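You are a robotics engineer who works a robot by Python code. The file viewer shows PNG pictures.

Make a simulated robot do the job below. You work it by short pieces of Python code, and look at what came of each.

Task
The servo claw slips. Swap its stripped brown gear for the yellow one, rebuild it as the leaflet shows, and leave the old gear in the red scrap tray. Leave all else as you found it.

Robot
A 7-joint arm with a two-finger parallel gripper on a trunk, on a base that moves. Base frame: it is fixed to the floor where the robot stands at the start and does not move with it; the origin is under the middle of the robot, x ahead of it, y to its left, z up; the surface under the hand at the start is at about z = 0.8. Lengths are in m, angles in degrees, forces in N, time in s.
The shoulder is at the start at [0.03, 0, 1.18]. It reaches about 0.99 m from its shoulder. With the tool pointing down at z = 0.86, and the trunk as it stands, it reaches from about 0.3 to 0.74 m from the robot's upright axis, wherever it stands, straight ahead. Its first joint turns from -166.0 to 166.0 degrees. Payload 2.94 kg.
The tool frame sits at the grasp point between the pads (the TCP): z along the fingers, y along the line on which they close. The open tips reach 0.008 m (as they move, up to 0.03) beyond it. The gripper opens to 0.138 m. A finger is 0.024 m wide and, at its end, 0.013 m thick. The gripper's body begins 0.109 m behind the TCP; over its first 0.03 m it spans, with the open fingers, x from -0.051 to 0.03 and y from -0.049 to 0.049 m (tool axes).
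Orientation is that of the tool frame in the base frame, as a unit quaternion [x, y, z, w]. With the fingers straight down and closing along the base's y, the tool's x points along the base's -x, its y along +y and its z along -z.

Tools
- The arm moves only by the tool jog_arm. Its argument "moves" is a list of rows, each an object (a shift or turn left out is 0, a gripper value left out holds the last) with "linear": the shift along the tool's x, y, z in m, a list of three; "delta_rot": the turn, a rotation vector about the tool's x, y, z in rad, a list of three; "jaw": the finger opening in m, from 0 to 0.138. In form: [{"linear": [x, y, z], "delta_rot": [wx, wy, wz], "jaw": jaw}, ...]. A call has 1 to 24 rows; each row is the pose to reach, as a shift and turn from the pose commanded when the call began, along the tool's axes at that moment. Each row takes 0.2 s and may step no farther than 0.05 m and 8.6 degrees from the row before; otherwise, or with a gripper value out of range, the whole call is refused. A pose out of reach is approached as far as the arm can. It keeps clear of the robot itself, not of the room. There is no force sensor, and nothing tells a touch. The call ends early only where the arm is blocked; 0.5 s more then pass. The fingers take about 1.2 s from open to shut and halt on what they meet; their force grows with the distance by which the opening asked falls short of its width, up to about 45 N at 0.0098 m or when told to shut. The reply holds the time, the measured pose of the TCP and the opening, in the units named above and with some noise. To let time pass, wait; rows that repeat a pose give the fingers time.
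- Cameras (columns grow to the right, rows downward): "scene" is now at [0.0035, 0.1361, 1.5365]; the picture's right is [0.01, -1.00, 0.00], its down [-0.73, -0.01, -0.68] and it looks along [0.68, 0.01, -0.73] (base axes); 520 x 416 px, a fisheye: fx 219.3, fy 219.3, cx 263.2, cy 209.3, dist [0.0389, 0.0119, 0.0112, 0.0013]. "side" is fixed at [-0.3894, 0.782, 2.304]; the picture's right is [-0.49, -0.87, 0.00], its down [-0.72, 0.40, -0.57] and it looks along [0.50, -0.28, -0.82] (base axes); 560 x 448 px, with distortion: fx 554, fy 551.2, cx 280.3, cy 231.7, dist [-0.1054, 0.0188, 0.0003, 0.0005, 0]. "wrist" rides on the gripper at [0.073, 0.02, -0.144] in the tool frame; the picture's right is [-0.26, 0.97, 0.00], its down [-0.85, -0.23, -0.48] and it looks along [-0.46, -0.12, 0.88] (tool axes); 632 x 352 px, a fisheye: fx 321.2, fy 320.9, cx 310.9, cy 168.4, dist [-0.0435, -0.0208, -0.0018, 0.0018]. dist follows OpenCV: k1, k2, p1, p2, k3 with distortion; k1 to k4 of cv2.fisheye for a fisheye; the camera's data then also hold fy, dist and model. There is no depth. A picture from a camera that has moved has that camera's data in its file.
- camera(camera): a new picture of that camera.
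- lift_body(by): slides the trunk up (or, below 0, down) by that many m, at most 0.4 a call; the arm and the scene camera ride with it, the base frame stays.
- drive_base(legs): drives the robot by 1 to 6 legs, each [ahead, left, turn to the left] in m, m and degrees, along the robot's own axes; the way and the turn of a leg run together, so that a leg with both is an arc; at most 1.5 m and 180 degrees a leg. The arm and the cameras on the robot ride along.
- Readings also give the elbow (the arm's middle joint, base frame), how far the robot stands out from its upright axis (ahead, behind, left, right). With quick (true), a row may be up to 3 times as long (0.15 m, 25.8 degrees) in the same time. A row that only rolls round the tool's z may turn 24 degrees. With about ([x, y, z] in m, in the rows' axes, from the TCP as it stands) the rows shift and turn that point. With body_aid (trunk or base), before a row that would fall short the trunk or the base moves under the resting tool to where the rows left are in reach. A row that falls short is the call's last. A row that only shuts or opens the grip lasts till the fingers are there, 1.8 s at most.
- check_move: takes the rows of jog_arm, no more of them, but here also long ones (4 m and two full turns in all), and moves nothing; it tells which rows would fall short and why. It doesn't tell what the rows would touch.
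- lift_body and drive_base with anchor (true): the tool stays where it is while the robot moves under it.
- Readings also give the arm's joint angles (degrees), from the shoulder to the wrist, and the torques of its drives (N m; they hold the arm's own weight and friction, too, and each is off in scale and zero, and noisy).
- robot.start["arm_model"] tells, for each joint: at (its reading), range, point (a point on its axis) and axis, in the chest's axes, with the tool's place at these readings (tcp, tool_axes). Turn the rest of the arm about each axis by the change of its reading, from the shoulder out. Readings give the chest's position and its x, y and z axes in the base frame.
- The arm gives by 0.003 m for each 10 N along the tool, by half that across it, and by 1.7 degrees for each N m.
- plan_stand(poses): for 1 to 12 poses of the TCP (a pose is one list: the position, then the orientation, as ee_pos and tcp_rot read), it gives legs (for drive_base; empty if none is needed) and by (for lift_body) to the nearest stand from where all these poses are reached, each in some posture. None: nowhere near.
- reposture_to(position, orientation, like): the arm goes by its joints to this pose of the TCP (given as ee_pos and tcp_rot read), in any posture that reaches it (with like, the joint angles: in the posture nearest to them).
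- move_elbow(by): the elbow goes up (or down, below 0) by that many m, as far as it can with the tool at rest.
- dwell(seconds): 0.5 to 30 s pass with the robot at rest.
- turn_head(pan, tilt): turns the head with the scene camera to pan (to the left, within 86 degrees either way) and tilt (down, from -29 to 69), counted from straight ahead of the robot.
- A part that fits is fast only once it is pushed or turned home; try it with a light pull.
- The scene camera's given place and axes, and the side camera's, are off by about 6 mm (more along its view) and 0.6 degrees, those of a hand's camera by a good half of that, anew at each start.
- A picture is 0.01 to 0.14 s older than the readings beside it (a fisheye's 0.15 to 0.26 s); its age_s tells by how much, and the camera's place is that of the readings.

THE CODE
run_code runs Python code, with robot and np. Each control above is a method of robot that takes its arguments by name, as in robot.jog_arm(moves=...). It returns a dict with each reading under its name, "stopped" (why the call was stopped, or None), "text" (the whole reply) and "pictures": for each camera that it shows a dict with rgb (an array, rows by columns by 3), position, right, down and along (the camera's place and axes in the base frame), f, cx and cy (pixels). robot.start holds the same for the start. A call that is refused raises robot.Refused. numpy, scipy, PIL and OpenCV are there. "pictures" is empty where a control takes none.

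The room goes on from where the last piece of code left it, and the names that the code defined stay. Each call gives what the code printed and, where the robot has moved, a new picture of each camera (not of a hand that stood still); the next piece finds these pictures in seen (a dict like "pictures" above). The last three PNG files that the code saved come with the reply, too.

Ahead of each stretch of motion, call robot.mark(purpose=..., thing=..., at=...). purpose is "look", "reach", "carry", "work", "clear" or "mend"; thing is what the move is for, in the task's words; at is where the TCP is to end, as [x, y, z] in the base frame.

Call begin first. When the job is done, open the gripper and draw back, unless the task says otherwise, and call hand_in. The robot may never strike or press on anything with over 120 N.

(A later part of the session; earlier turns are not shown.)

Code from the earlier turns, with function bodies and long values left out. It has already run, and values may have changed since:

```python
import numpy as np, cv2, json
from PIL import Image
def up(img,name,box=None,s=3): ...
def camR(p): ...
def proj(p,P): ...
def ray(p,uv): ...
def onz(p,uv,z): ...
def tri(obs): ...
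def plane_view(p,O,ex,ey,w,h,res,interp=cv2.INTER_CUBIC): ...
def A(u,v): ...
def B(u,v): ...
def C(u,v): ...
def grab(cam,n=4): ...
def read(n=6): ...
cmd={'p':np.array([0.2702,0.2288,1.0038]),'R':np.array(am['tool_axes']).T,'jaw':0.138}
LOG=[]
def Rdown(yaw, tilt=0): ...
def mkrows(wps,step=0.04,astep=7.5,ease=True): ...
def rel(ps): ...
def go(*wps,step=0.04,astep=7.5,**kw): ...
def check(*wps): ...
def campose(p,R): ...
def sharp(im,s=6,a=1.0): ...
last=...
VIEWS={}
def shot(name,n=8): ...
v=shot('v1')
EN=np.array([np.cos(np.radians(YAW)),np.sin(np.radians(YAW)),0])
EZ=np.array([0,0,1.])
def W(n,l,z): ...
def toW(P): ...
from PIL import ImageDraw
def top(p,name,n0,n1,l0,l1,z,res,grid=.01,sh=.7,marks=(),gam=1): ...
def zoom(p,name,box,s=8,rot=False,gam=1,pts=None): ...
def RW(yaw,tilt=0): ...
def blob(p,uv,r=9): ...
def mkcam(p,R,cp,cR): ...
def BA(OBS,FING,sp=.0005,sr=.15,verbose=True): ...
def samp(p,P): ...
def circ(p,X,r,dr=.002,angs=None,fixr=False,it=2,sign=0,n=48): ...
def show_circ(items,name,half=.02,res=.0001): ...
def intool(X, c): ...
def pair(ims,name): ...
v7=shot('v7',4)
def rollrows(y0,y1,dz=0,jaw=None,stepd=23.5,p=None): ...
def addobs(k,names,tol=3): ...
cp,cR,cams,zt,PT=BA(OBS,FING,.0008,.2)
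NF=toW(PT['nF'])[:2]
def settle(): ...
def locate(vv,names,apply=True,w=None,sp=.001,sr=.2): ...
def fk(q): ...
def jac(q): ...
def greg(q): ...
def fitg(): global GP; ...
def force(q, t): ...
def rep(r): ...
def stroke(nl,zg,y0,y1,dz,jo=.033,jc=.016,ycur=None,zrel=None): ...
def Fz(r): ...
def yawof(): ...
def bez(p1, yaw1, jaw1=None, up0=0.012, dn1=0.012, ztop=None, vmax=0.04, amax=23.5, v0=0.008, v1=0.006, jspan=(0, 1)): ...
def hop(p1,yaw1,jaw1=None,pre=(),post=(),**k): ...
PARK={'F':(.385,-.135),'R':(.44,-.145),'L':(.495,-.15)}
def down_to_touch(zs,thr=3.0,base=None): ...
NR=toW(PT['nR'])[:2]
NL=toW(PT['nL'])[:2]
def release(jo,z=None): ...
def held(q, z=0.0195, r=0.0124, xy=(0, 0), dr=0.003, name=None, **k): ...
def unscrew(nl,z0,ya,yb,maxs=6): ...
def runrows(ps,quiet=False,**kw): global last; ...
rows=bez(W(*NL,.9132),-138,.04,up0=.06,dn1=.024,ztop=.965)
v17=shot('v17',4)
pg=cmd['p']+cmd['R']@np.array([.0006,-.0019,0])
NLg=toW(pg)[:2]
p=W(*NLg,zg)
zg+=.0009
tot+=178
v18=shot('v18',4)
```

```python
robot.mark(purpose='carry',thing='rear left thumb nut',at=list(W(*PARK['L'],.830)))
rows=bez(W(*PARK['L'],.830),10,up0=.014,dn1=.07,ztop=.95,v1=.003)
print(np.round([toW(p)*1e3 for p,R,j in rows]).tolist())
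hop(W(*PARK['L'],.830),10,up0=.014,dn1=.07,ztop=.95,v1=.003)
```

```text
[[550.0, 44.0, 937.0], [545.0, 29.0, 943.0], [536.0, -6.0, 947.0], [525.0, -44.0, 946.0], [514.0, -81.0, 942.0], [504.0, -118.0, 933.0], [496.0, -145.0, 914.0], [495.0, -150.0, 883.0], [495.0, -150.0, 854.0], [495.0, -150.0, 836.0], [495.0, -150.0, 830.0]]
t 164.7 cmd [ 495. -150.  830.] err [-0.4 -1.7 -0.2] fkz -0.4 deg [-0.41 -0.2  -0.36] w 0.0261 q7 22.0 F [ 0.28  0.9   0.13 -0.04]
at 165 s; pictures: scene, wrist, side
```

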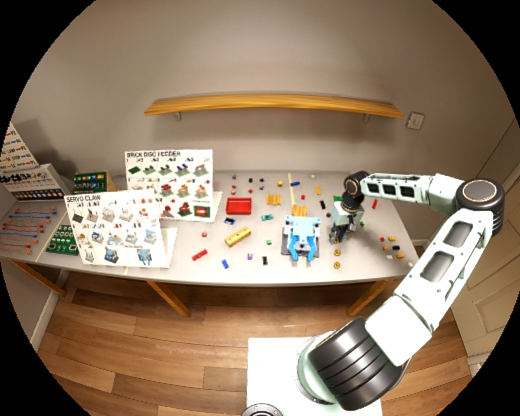

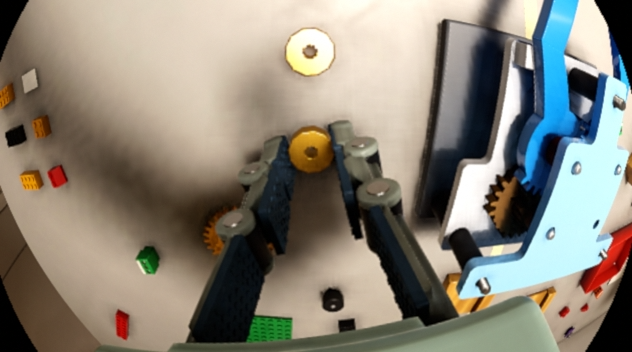

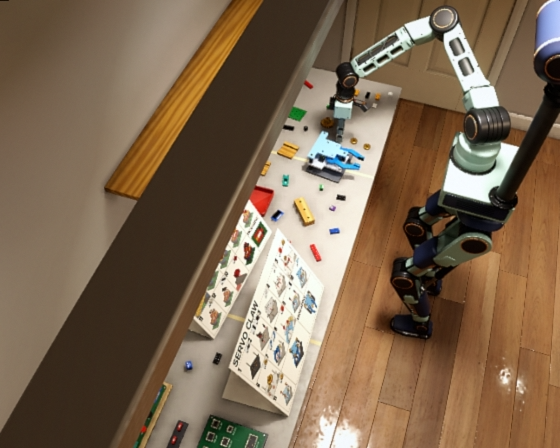

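```python
p=cmd['p'].copy();p[2]=.8292
runrows([(p,cmd['R'],cmd['jaw']),(p,cmd['R'],.04)])
v19=shot('v19',8)
zoom(v19,'a.png',(410,0,632,320),5,gam=.7)
pair([top(v19,None,.38,.6,-.12,.06,z,.0003,.02,gam=.7) for z in(.883,.86,.845)],'b.png')
```

```text
t 165.4 cmd [ 495.  -150.   829.2] err [ 0.1 -1.4  1.5] fkz -0.0 deg [-0.1   0.21 -0.26] w 0.0395 q7 21.4 F [ 0.05  0.16  0.38 -0.02]
at 165 s; pictures: scene, wrist, side, a.png, b.png
```

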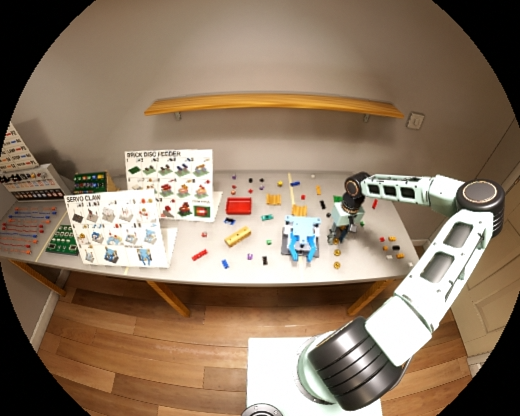

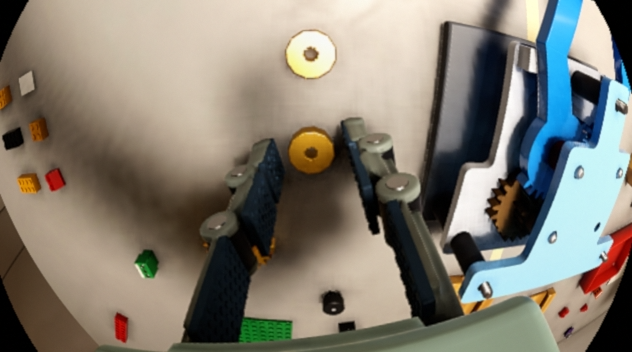

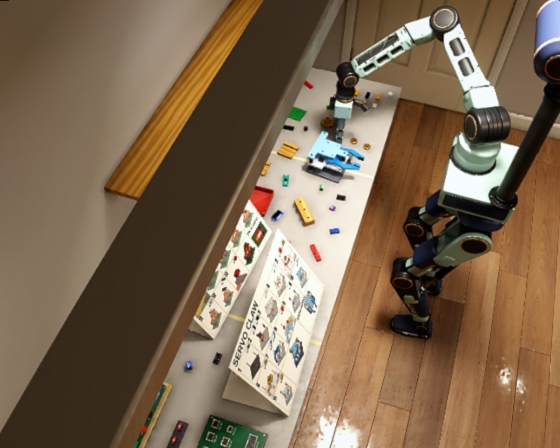

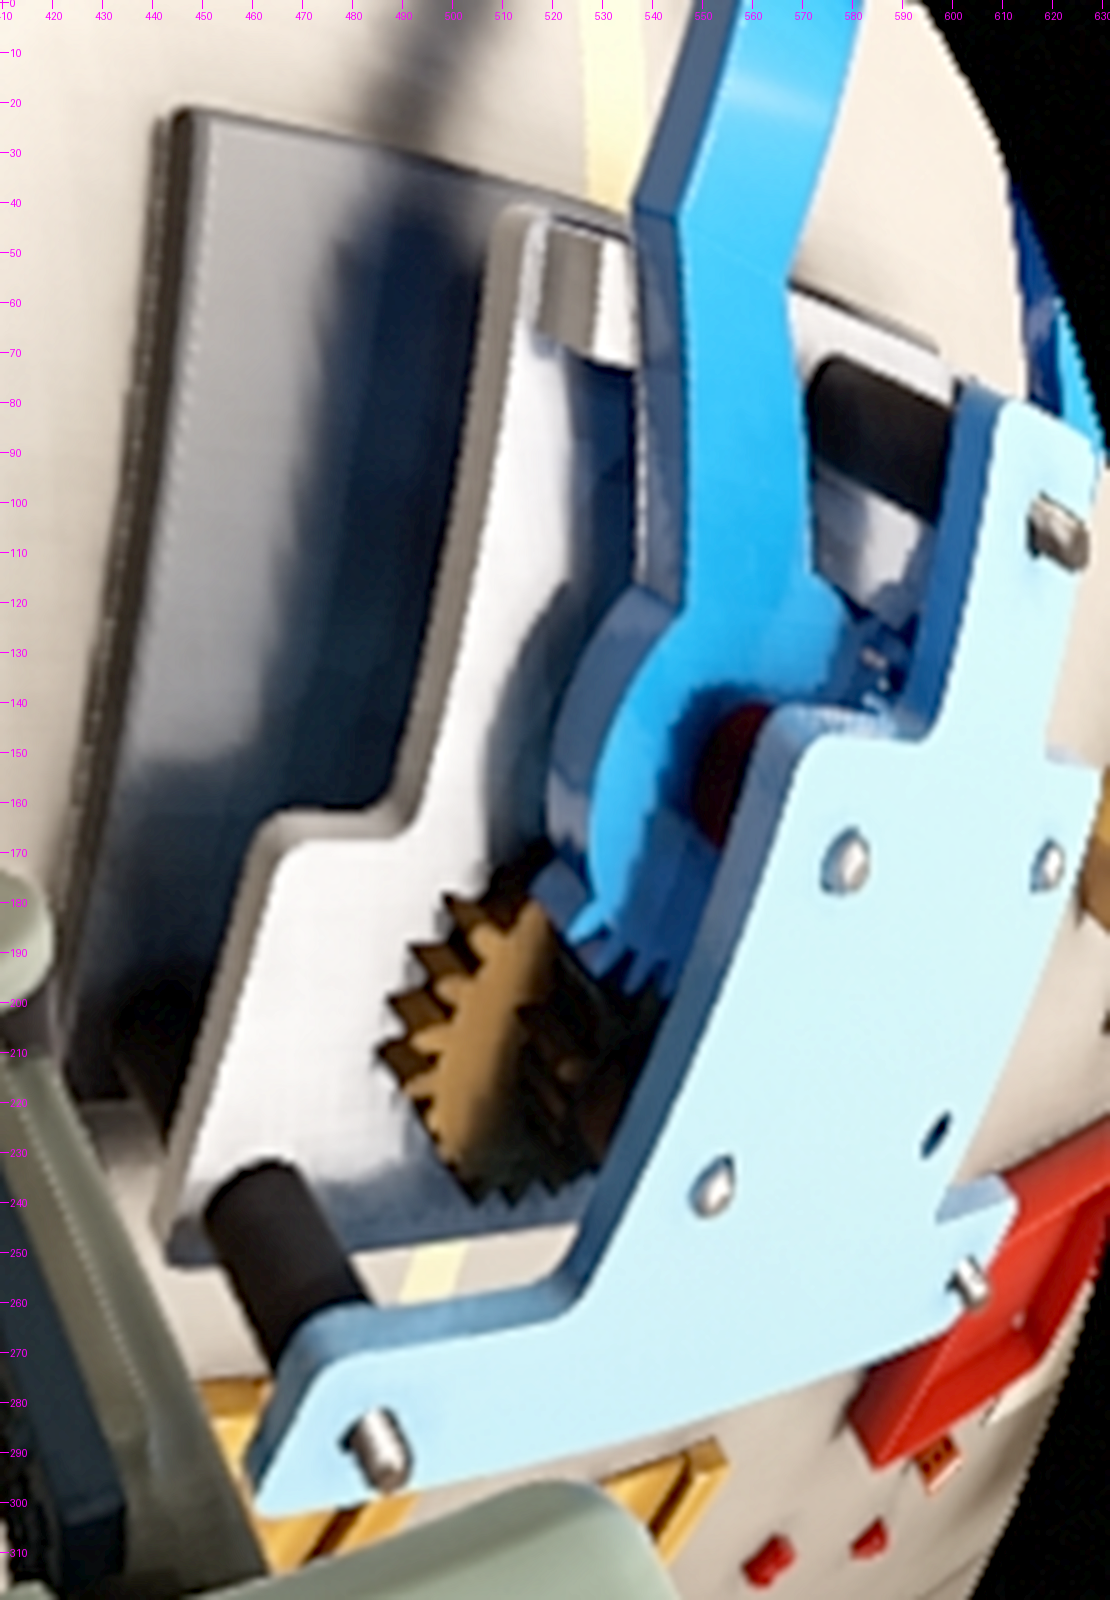

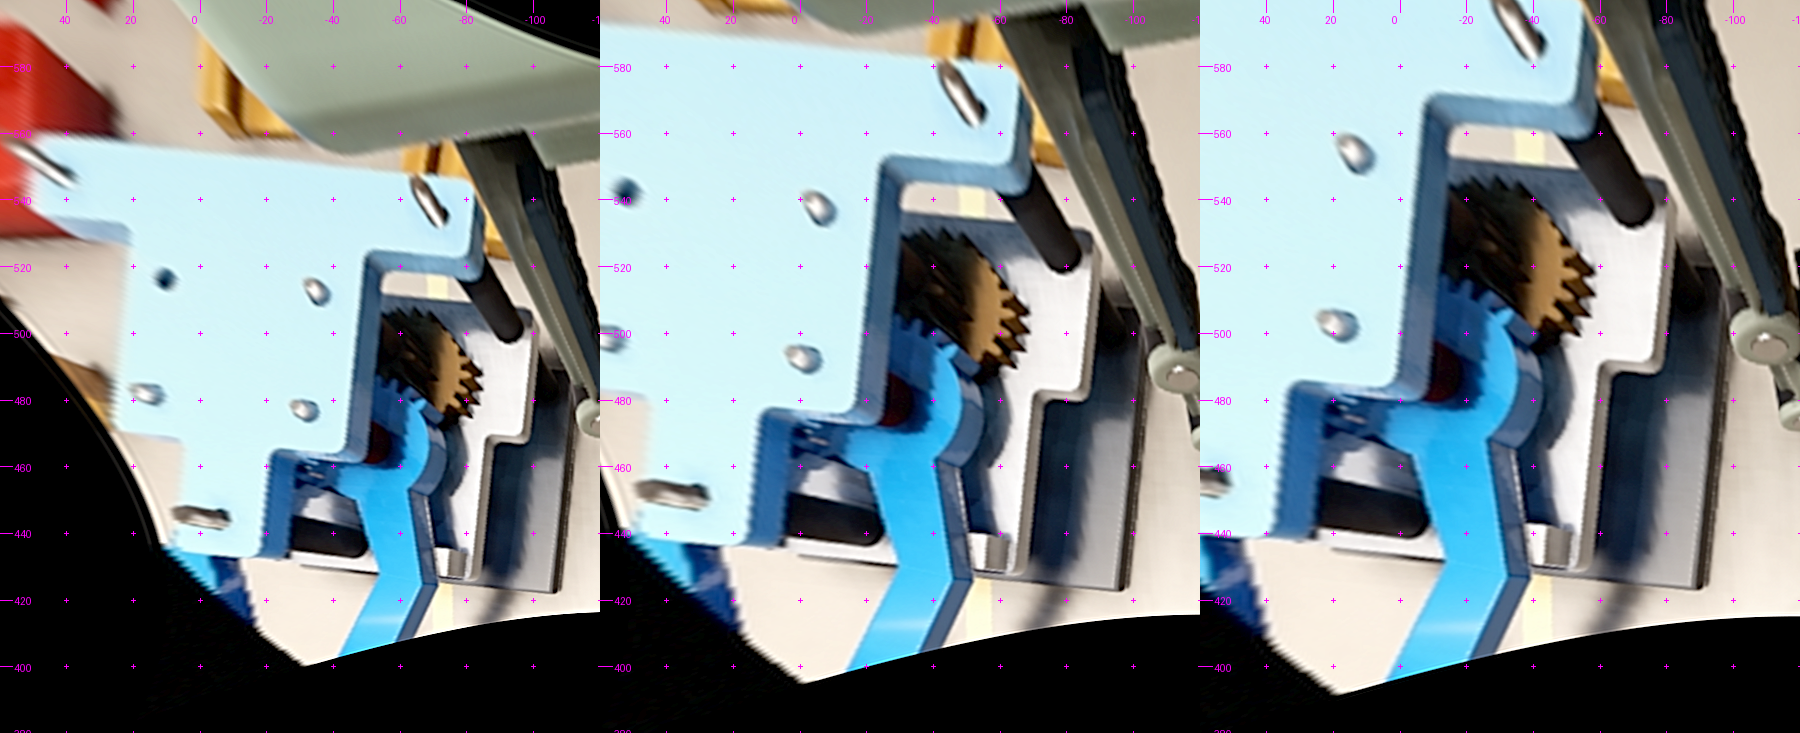

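```python
o={'hFR':(579.0,171.8),'hBR':(552.6,238.0),'hFL':(619.1,172.3),'hBL':(596.7,226.2),'led':blob(v19,(333,301),16),'white':blob(v19,(26,82),16),'or1':blob(v19,(38,129),14),'or2':blob(v19,(28,183),14),'black':blob(v19,(13,138),12)}
locate('v19',o,sp=.002,sr=.4)
def T(*o):
    X,e=tri([(VIEWS[k],uv) for k,uv in o]);return (toW(X)*1e3).round(1),e
def Z(k,uv,nl):
    c=VIEWS[k];r=ray(c,uv)[0];P=W(*nl,0);t=((P-c['position'])[:2]@r[:2])/(r[:2]@r[:2]);X=c['position']+t*r;return round(X[2]*1e3,1),round(np.linalg.norm((X-P)[:2])*1e3,1)
e=T(('v19',(545.5,43)),('v1',(266.3,110.5)),('v2',(278,150.5)),('v3',(331,184)));print('jaw elbow',e,'bottom',Z('v19',(536,39),e[0][:2]/1e3))
e=T(('v19',(566.5,55)),('v1',(283,110)),('v2',(284,134.5)));print('jaw inner elbow',e)
e=T(('v19',(546,121.5)),('v1',(281.5,140.5)));print('jaw neck',e,Z('v19',(537,116.5),e[0][:2]/1e3))
e=T(('v19',(523,262)),('v1',(293,204)),('v3',(441,103.5)));print('plate concave',e,Z('v19',(519,256),e[0][:2]/1e3))
e=T(('v19',(464.5,169.5)),('v1',(263.6,164.5)),('v3',(409.5,141)),('v2',(338,182)));print('mid plate',e,Z('v19',(461,164),e[0][:2]/1e3))
print('studs',Z('v19',(487.5,293),NR),Z('v19',(623.5,109),NF),Z('v19',(604,257),NLg),'feet',Z('v19',(483,286),NR))
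print('gear tooth',toW(onz(v19,[(491,210)],.853)),toW(onz(v19,[(484,209.5)],.845)))
locate('v18',['hBL','hFL','hBR','led','bb','bb2'],sp=.002,sr=.4)
zoom(v18,'a.png',(120,80,260,270),6,gam=.7);zoom(v17,'b.png',(370,0,500,100),8,gam=.7);zoom(v,'c.png',(305,210,450,290),9,gam=.8)
```

```text
v19 hand off (n,l,z) mm [-2.32  0.06  1.86] deg [-0.03  0.06 -0.76] res [0.2 3.1 1.4 0.4 0.7 0.6 0.5 1.4 0.7]
jaw elbow (array([425.5, -46.8, 864.8]), [0.4, 0.6, 0.8, 0.5]) bottom (np.float64(857.3), np.float64(0.9))
jaw inner elbow (array([428.9, -31.2, 864.6]), [0.2, 1.0, 0.9])
jaw neck (array([460.3, -42.6, 864.7]), [0.2, 0.2]) (np.float64(857.5), np.float64(0.5))
plate concave (array([525.5, -48.9, 882.7]), [0.6, 0.6, 0.5]) (np.float64(878.5), np.float64(0.5))
mid plate (array([490.1, -74.8, 845.3]), [1.6, 0.2, 1.1, 0.6]) (np.float64(841.4), np.float64(1.0))
studs (np.float64(888.9), np.float64(0.4)) (np.float64(887.9), np.float64(0.2)) (np.float64(886.7), np.float64(0.0)) feet (np.float64(883.7), np.float64(0.1))
gear tooth [[ 0.5133 -0.0584  0.853 ]] [[ 0.5186 -0.0578  0.845 ]]
v18 {'hBL': [1.5, 3.9], 'hFL': [1.7, 3.2], 'hBR': [-1.6, -1.3], 'led': [2.8, 4.0], 'bb': [0.8, 2.2], 'bb2': [3.1, 3.0]}
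v18 hand off (n,l,z) mm [-0.81 -2.32  0.89] deg [-0.11 -0.26 -0.43] res [0.3 0.7 5.5 0.7 0.8 0.5]
at 165 s; pictures: a.png, b.png, c.png
```

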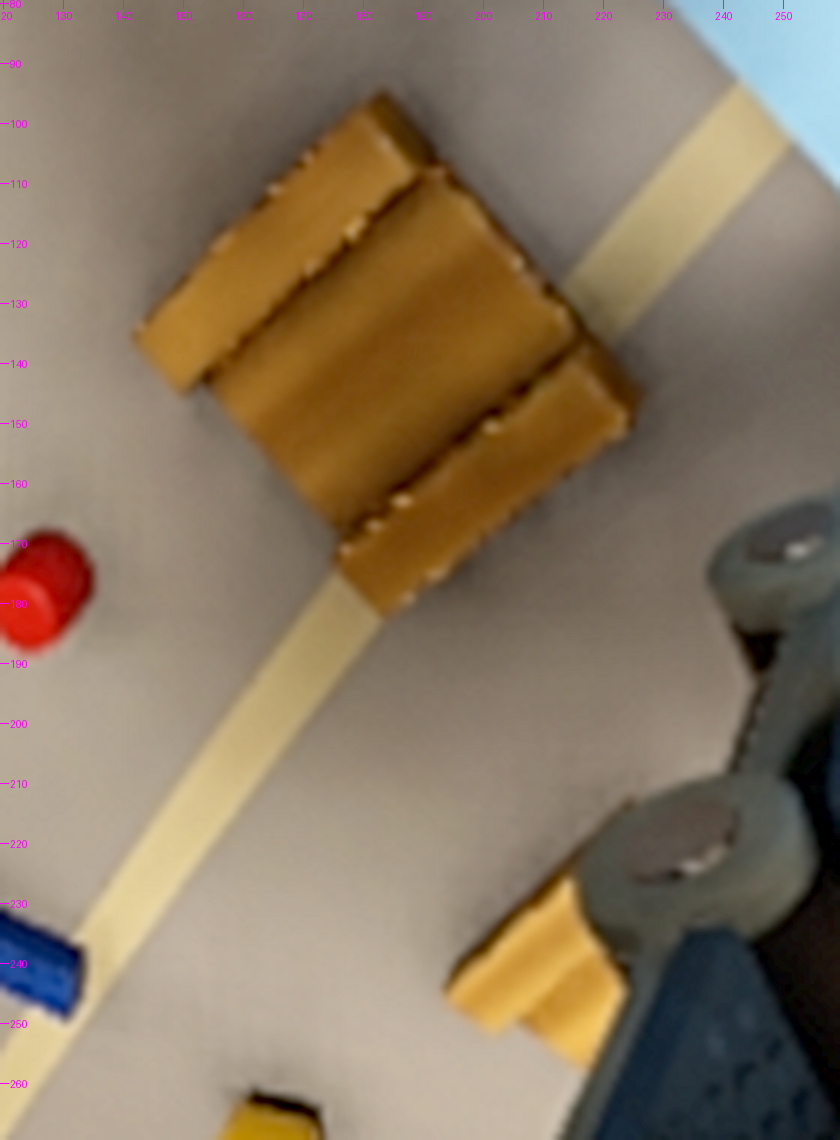

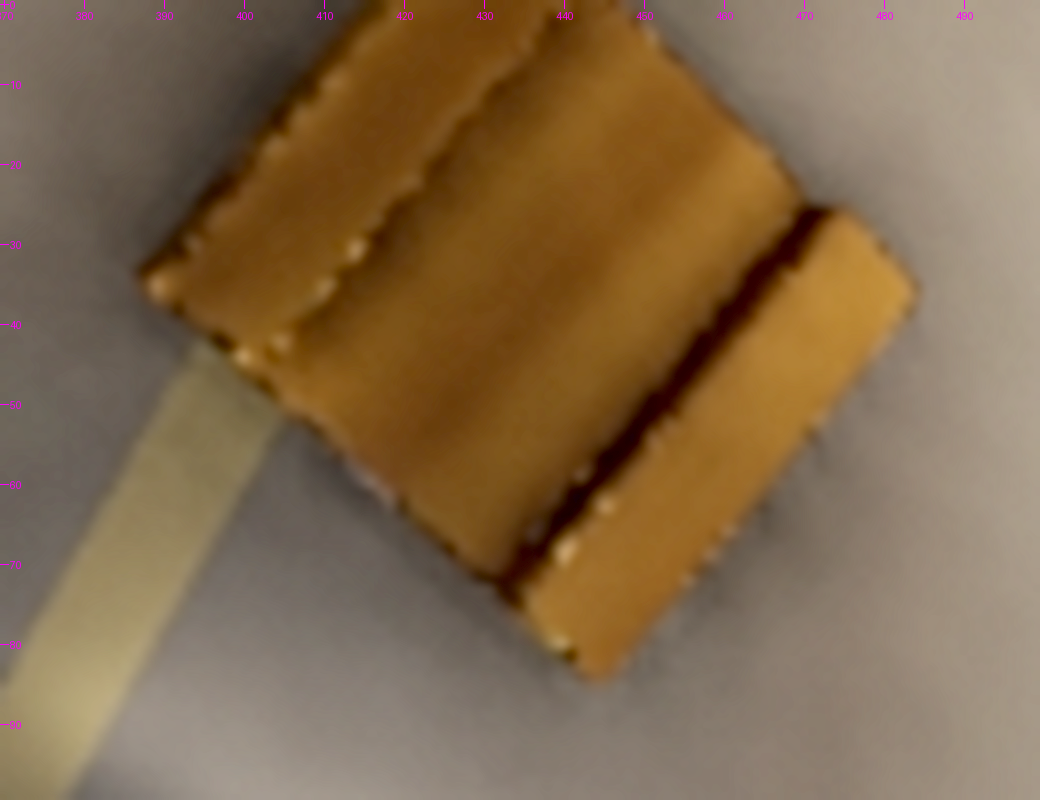

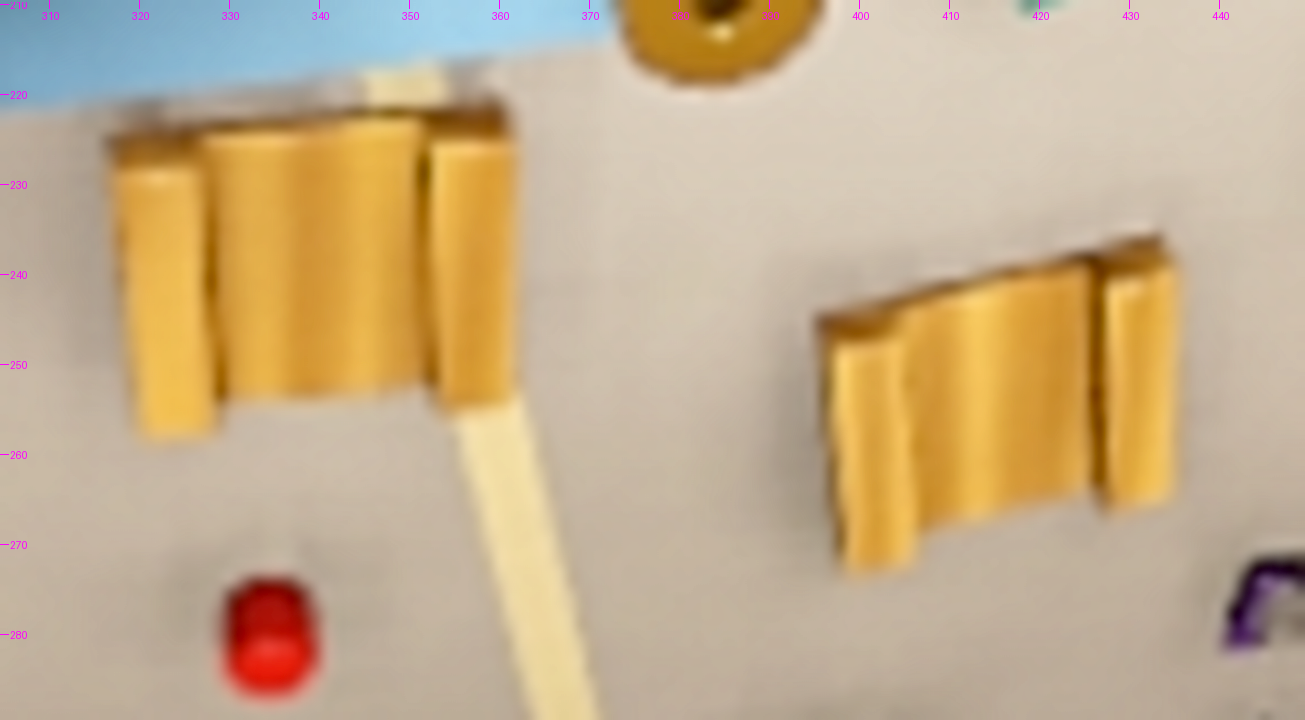

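```python
o={'led':blob(v17,(518,132),14),'bb':blob(v17,(170,192),20),'bb2':blob(v17,(538,71),30),'yg':proj(v17,circ(v17,PT['yg'],.0025,.002,sign=1,it=4,fixr=True)[0])[0],'nL':(307.1,153.2),'hBL':blob(v17,(328.5,204),8)}
locate('v17',o,sp=.002,sr=.4)
for nm,a in {'nr':[('v18',(180,99)),('v17',(444,85)),('v1',(317,228.3))],'fr':[('v18',(141.3,135.5)),('v17',(484,36)),('v1',(319.8,258.3))],'nl':[('v18',(224.5,150.5)),('v17',(388,36)),('v1',(362,225))],'fl':[('v18',(183.5,183)),('v1',(361.8,254.2))]}.items(): print(nm,T(*a))
# claw frame: origin at front stud, a along the claw to its rear, b to its left
PL={n:toW(PT[n])[:2] for n in('nF','nR','nL','hFL','hFR','hBR','hBL')}
mid=(PL['nR']+PL['nL'])/2;CA=(mid-PL['nF'])/np.linalg.norm(mid-PL['nF']);CB=np.array([-CA[1],CA[0]]);CY=np.degrees(np.arctan2(CA[1],CA[0]));print('claw yaw',CY,np.degrees(np.arctan2(*(PL['nL']-PL['nR'])*[-1,1])))
for n,x in PL.items(): print(n,round((x-PL['nF'])@CA*1e3,1),round((x-PL['nF'])@CB*1e3,1))
pair([top(q,None,.42,.58,-.1,.07,.883,.00027,.01) for q in(v,v7,v17)],'a.png')
```

```text
v17 hand off (n,l,z) mm [-0.35 -2.18  0.78] deg [-0.05  0.04 -0.59] res [0.2 0.5 0.  0.5 2.1 1. ]
nr (array([620.3, -46.1, 811.1]), [1.7, 0.4, 1.4])
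fr (array([678.1, -57. , 810.4]), [1.0, 0.4, 1.0])
nl (array([630.1,  15.2, 812.6]), [0.8, 0.5, 0.6])
fl (array([693.2,   5.4, 805.1]), [0.9, 0.9])
claw yaw -7.313462524964095 -7.533754377511302
nF 0.0 0.0
nR 99.1 -57.3
nL 99.6 57.3
hFL 35.4 23.6
hFR 35.4 -24.0
hBR 71.0 -24.2
hBL 71.0 23.9
at 165 s; pictures: a.png
```

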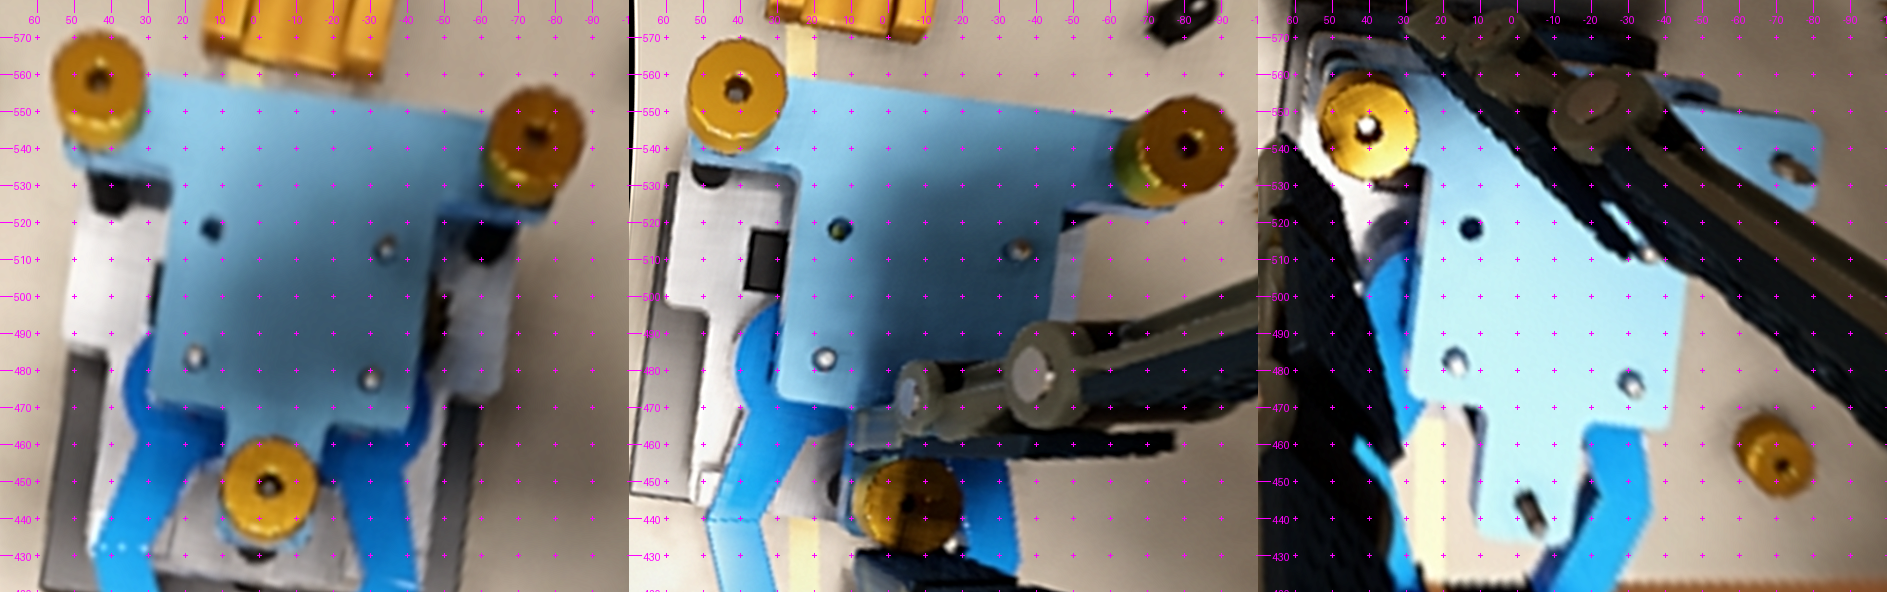

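```python
def CW(a,b): return PL['nF']+a*CA+b*CB
GP_=CW(.066,0)+np.array([.001,.001])
robot.mark(purpose='reach',thing='blue top plate',at=list(W(*GP_,.902)))
rows=bez(W(*GP_,.9015),-6.9,.092,up0=.07,dn1=.028,ztop=.95,jspan=(.2,.8))
print(np.round([list(toW(p)*1e3)+[j*1e3] for p,R,j in rows]).tolist())
hop(W(*GP_,.9015),-6.9,.092,up0=.07,dn1=.028,ztop=.95,jspan=(.2,.8))
rep(settle());v20=shot('v20',6)
def toolview(q,name,z,x0=-.08,x1=.08,y0=-.08,y1=.08,res=.00015,grid=.01,gam=.8,marks=(),sh=.5):
    # plane z (tool frame) seen from above: up = -x of the tool, left = +y
    c=campose(np.zeros(3),np.diag([-1.,1,-1]));c['rgb']=q['rgb']
    im=plane_view(c,[-x0,y1,-z],[0,-1,0],[-1,0,0],y1-y0,x1-x0,res,cv2.INTER_LANCZOS4)
    if sh: im=sharp(im,.0007/res,sh)
    im=(255*(im/255.)**gam).astype(np.uint8);I=Image.fromarray(im);d=ImageDraw.Draw(I)
    for x in np.arange(np.ceil(x0/grid),x1/grid)*grid:
        Y=(x-x0)/res;d.text((2,Y-5),'%.0f'%(x*1e3),fill=(255,0,255))
        for y in np.arange(np.ceil(y0/grid),y1/grid)*grid:
            X=(y1-y)/res;d.line([(X-2,Y),(X+2,Y)],fill=(255,0,255));d.line([(X,Y-2),(X,Y+2)],fill=(255,0,255))
    for y in np.arange(np.ceil(y0/grid),y1/grid)*grid: d.text(((y1-y)/res-6,2),'%.0f'%(y*1e3),fill=(255,0,255))
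    for m in marks:
        X=(y1-m[1])/res;Y=(m[0]-x0)/res;r=m[2]/res;d.ellipse([X-r,Y-r,X+r,Y+r],outline=(0,255,0))
    if name:I.save(name)
    return I
toolview(v20,'a.png',.0185,-.06,.09)
```

```text
[[495.0, -150.0, 845.0, 40.0], [495.0, -150.0, 873.0, 40.0], [495.0, -148.0, 912.0, 40.0], [499.0, -119.0, 936.0, 49.0], [503.0, -81.0, 945.0, 65.0], [507.0, -43.0, 945.0, 82.0], [511.0, -11.0, 934.0, 92.0], [511.0, -9.0, 913.0, 92.0], [511.0, -9.0, 902.0, 92.0]]
t 167.5 cmd [511.1  -8.9 901.5] err [ 0.7 -0.8 -0.6] fkz -0.3 deg [-0.4   0.12 -0.1 ] w 0.0922 q7 51.6 F [-0.56  0.58  0.29 -0.02] 
t 168.0 cmd [511.1  -8.9 901.5] err [ 0.5 -1.1 -0.3] fkz -0.6 deg [-0.11 -0.03  0.01] w 0.0922 q7 51.6 F [-0.03  0.53 -0.67 -0.01]
at 168 s; pictures: scene, wrist, side, a.png
```

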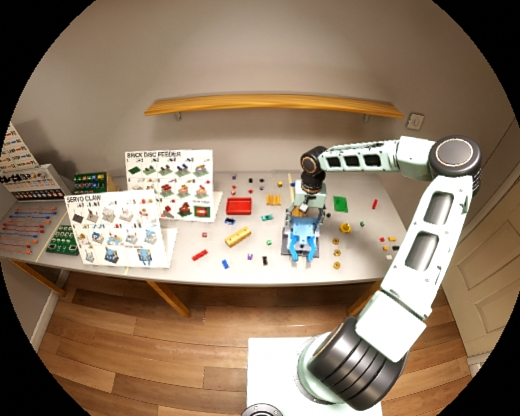

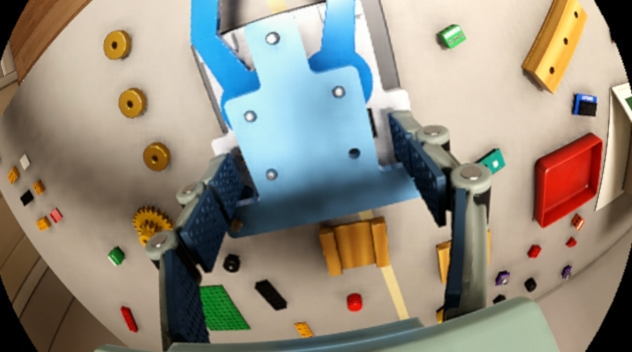

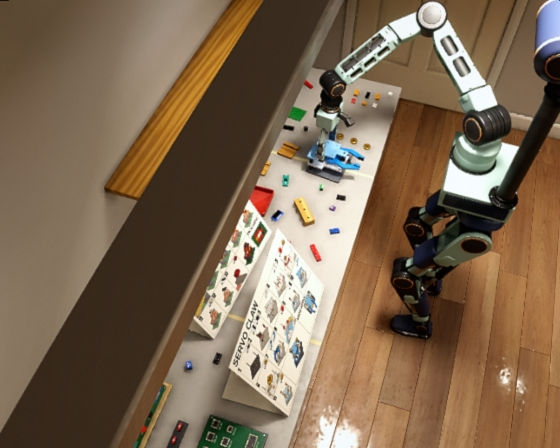

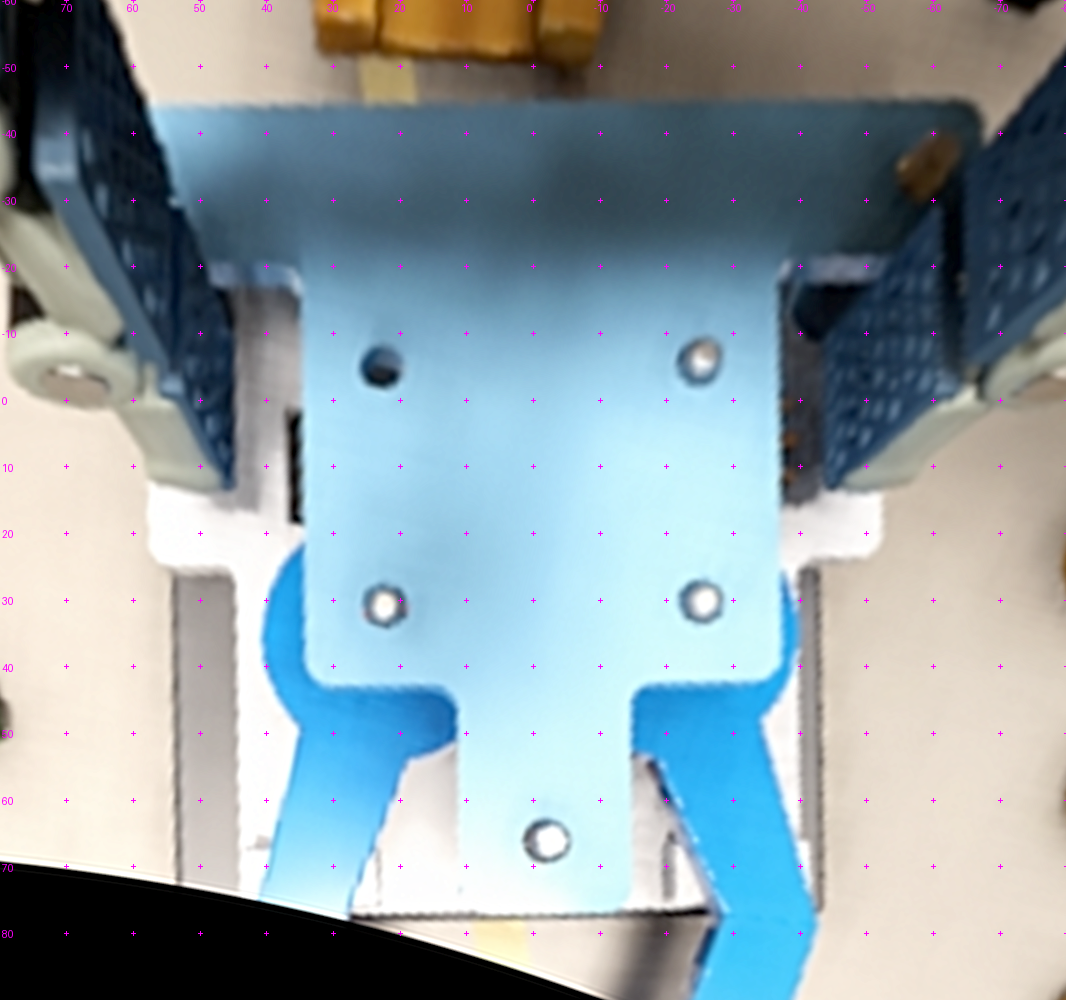

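```python
pg=cmd['p']+cmd['R']@np.array([0,-.0011,0]);cmd['yaw']=-6.2;Rg=RW(-6.2)
runrows([(pg,Rg,.082),(pg,Rg,.065)])
v21=shot('v21',6);PLATE_GRIP=(pg.copy(),-6.2)
robot.mark(purpose='carry',thing='blue top plate',at=list(W(.655,-.02,.834)))
runrows([(pg+EZ*z,Rg,.065) for z in(.002,.005,.009,.013,.013,.013)])
v22=shot('v22',6)
pair([toolview(q,None,.0185,-.06,.09,res=.0002) for q in(v21,v22)],'a.png')
```

```text
t 168.9 cmd [510.9 -10.  901.5] err [-0.2 -0.2  1.3] fkz -0.1 deg [-0.11 -0.04 -0.22] w 0.0719 q7 50.9 F [-0.29  0.79  0.93  0.  ] 
t 170.2 cmd [510.9 -10.  914.5] err [-0.1 -2.3  2.5] fkz 1.5 deg [-0.22 -0.07 -0.32] w 0.0719 q7 50.0 F [-0.63  0.36  0.37  0.02]
at 170 s; pictures: scene, wrist, side, a.png
```

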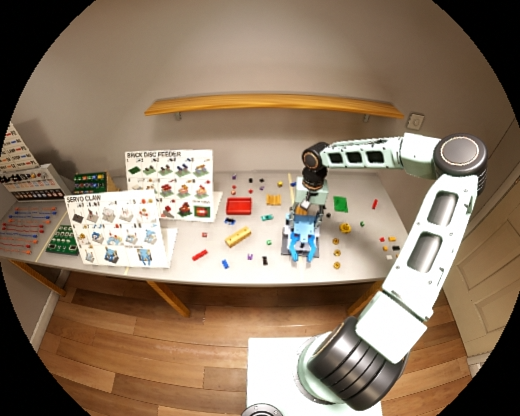

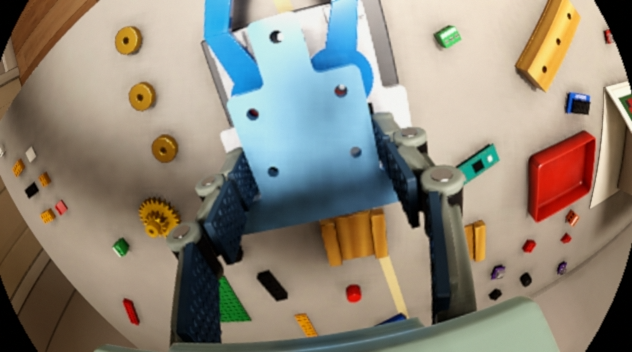

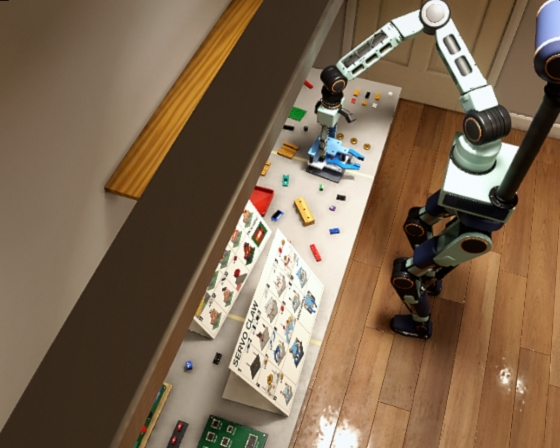

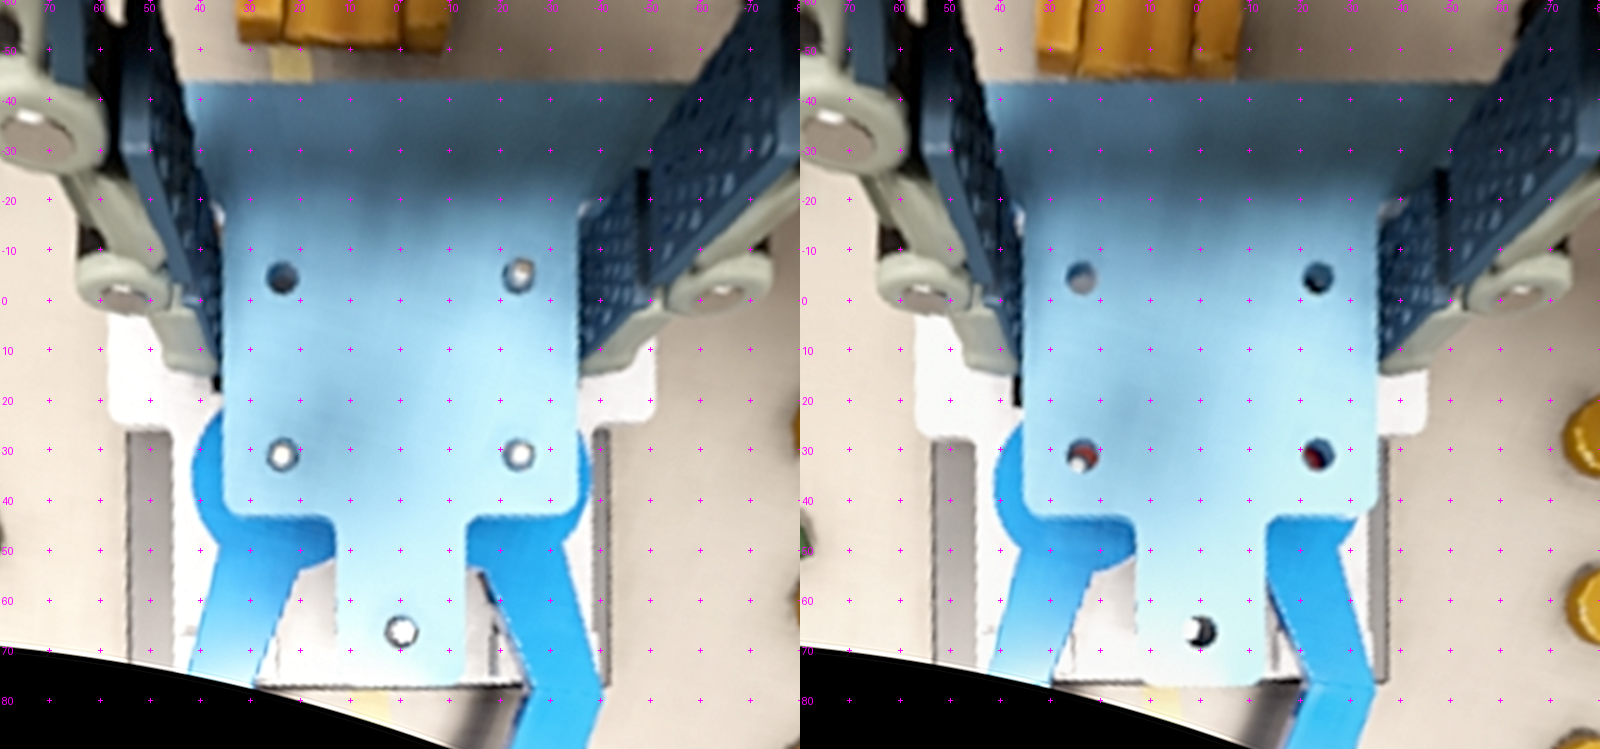

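```python
pair([top(q,None,.60,.72,-.08,.04,.811,.0002,.01,gam=.8) for q in(v20,v22,v18)],'a.png')
```

```text
at 170 s; pictures: a.png
```

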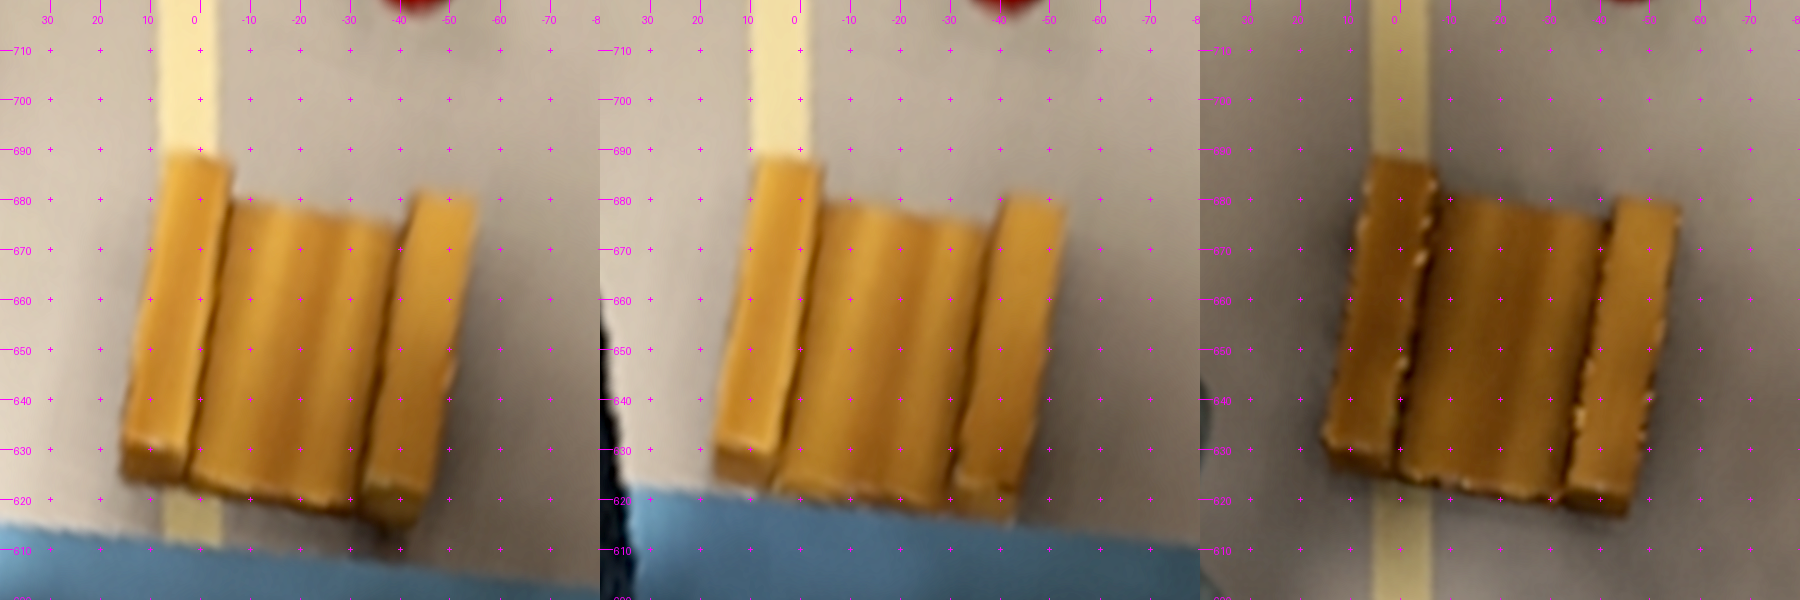

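```python
REST=(.655,-.019)
rows=bez(W(*REST,.838),-8.5,up0=.006,dn1=.072,ztop=.935,v1=.004)
print(np.round([list(toW(p)*1e3) for p,R,j in rows]).tolist())
hop(W(*REST,.838),-8.5,up0=.006,dn1=.072,ztop=.935,v1=.004)
v23=shot('v23',4)
F0=Fz(last)
down_to_touch([.8345,.833,.8315],2.5,F0)
```

```text
[[516.0, -10.0, 925.0], [540.0, -12.0, 931.0], [575.0, -14.0, 932.0], [612.0, -16.0, 930.0], [647.0, -18.0, 921.0], [655.0, -19.0, 889.0], [655.0, -19.0, 862.0], [655.0, -19.0, 845.0], [655.0, -19.0, 838.0]]
t 172.5 cmd [655. -19. 838.] err [ 0.9 -1.2  1.7] fkz 0.0 deg [ 0.03 -0.11 -0.17] w 0.0719 q7 37.1 F [-0.45  1.11 -2.24  0.03] 
t 173.4 cmd [655.  -19.  834.5] err [-0.4 -1.4  2.6] fkz 0.6 deg [-0.11 -0.03 -0.17] w 0.0719 q7 36.9 F [-0.05 -0.37  1.2   0.01]
at 173 s; pictures: scene, wrist, side
```

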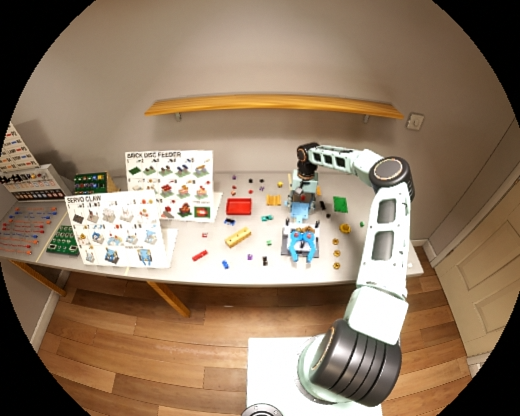

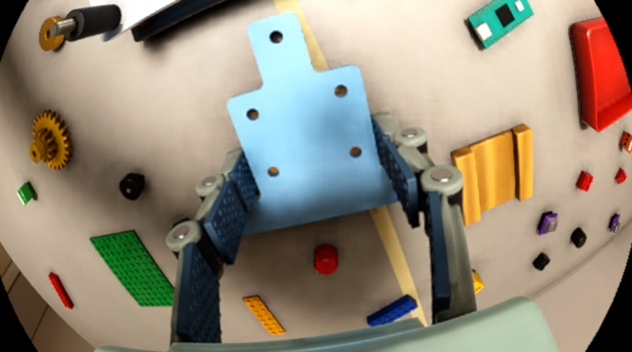

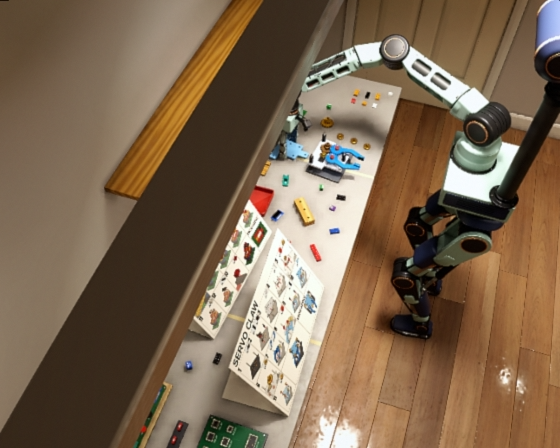

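```python
p=cmd['p'].copy();p[2]=.8333
runrows([(p,cmd['R'],cmd['jaw'])])
```

```text
t 173.8 cmd [655.  -19.  833.3] err [-0.4 -1.4  3.8] fkz 2.3 deg [-0.11 -0.03 -0.17] w 0.0719 q7 36.8 F [-0.81 -0.3   5.98 -0.06]
at 174 s; pictures: scene, wrist, side
```

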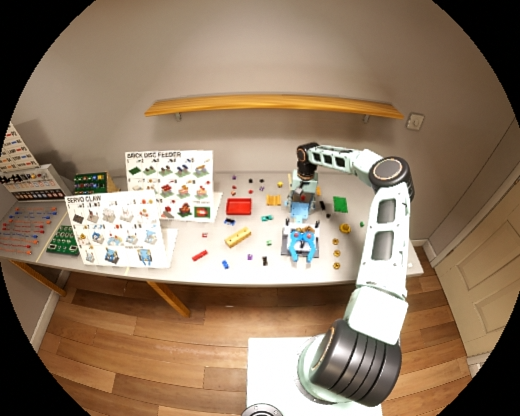

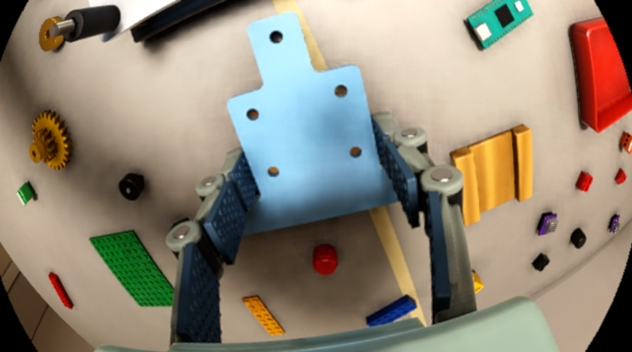

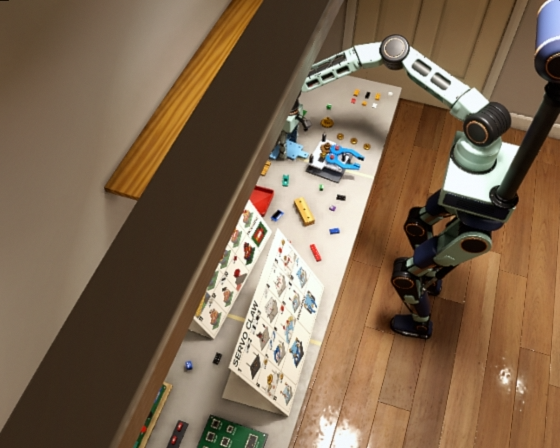

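```python
robot.mark(purpose='clear',thing='blue top plate',at=list(W(*REST,.88)))
release(.088,.8348);PLATE_PARK=(cmd['p'].copy(),cmd['yaw'])
v24=shot('v24',4)
Rg=RW(-6.2)
PIN={k:toW(PLATE_GRIP[0]+Rg@np.array([x,y,0]))[:2] for k,(x,y) in {'FR':(.0308,-.0237),'FL':(.0309,.0236),'BR':(-.0049,-.0237),'BL':(-.0045,.0236),'F':(.0662,-.0003)}.items()};print(PIN)
robot.mark(purpose='reach',thing='red collar over the right jaw',at=list(W(*PIN['FR'],.896)))
hop(W(*PIN['FR'],.925),-6.2,.036,up0=.075,dn1=.008,ztop=.945,jspan=(.05,.7))
rep(settle());v25=shot('v25',8)
zoom(v25,'a.png',(210,20,450,250),5,gam=.75)
pair([top(v25,None,.41,.57,-.085,.06,z,.00018,.01,gam=.75) for z in(.865,.877)],'b.png')
```

```text
t 174.7 cmd [655.  -19.  834.8] err [-0.  -1.9 -0.5] fkz -1.5 deg [-0.11 -0.03 -0.2 ] w 0.0884 q7 36.9 F [-0.36  0.85 -2.16  0.01] 
{'FR': array([ 0.4777, -0.0303]), 'FL': array([0.4827, 0.0168]), 'BR': array([ 0.5132, -0.0341]), 'BL': array([0.5179, 0.0129]), 'F': array([ 0.4451, -0.0032])}
t 176.9 cmd [477.7 -30.3 925. ] err [-1.3 -1.3  0.9] fkz 0.8 deg [-0.22 -0.07 -0.32] w 0.0358 q7 50.0 F [-0.55  0.14  1.09 -0.02] 
t 177.4 cmd [477.7 -30.3 925. ] err [-1.  -1.3  0.8] fkz 1.1 deg [-0.11 -0.04 -0.32] w 0.0358 q7 49.9 F [-0.25  0.5   0.16 -0.02]
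at 177 s; pictures: scene, wrist, side, a.png, b.png
```

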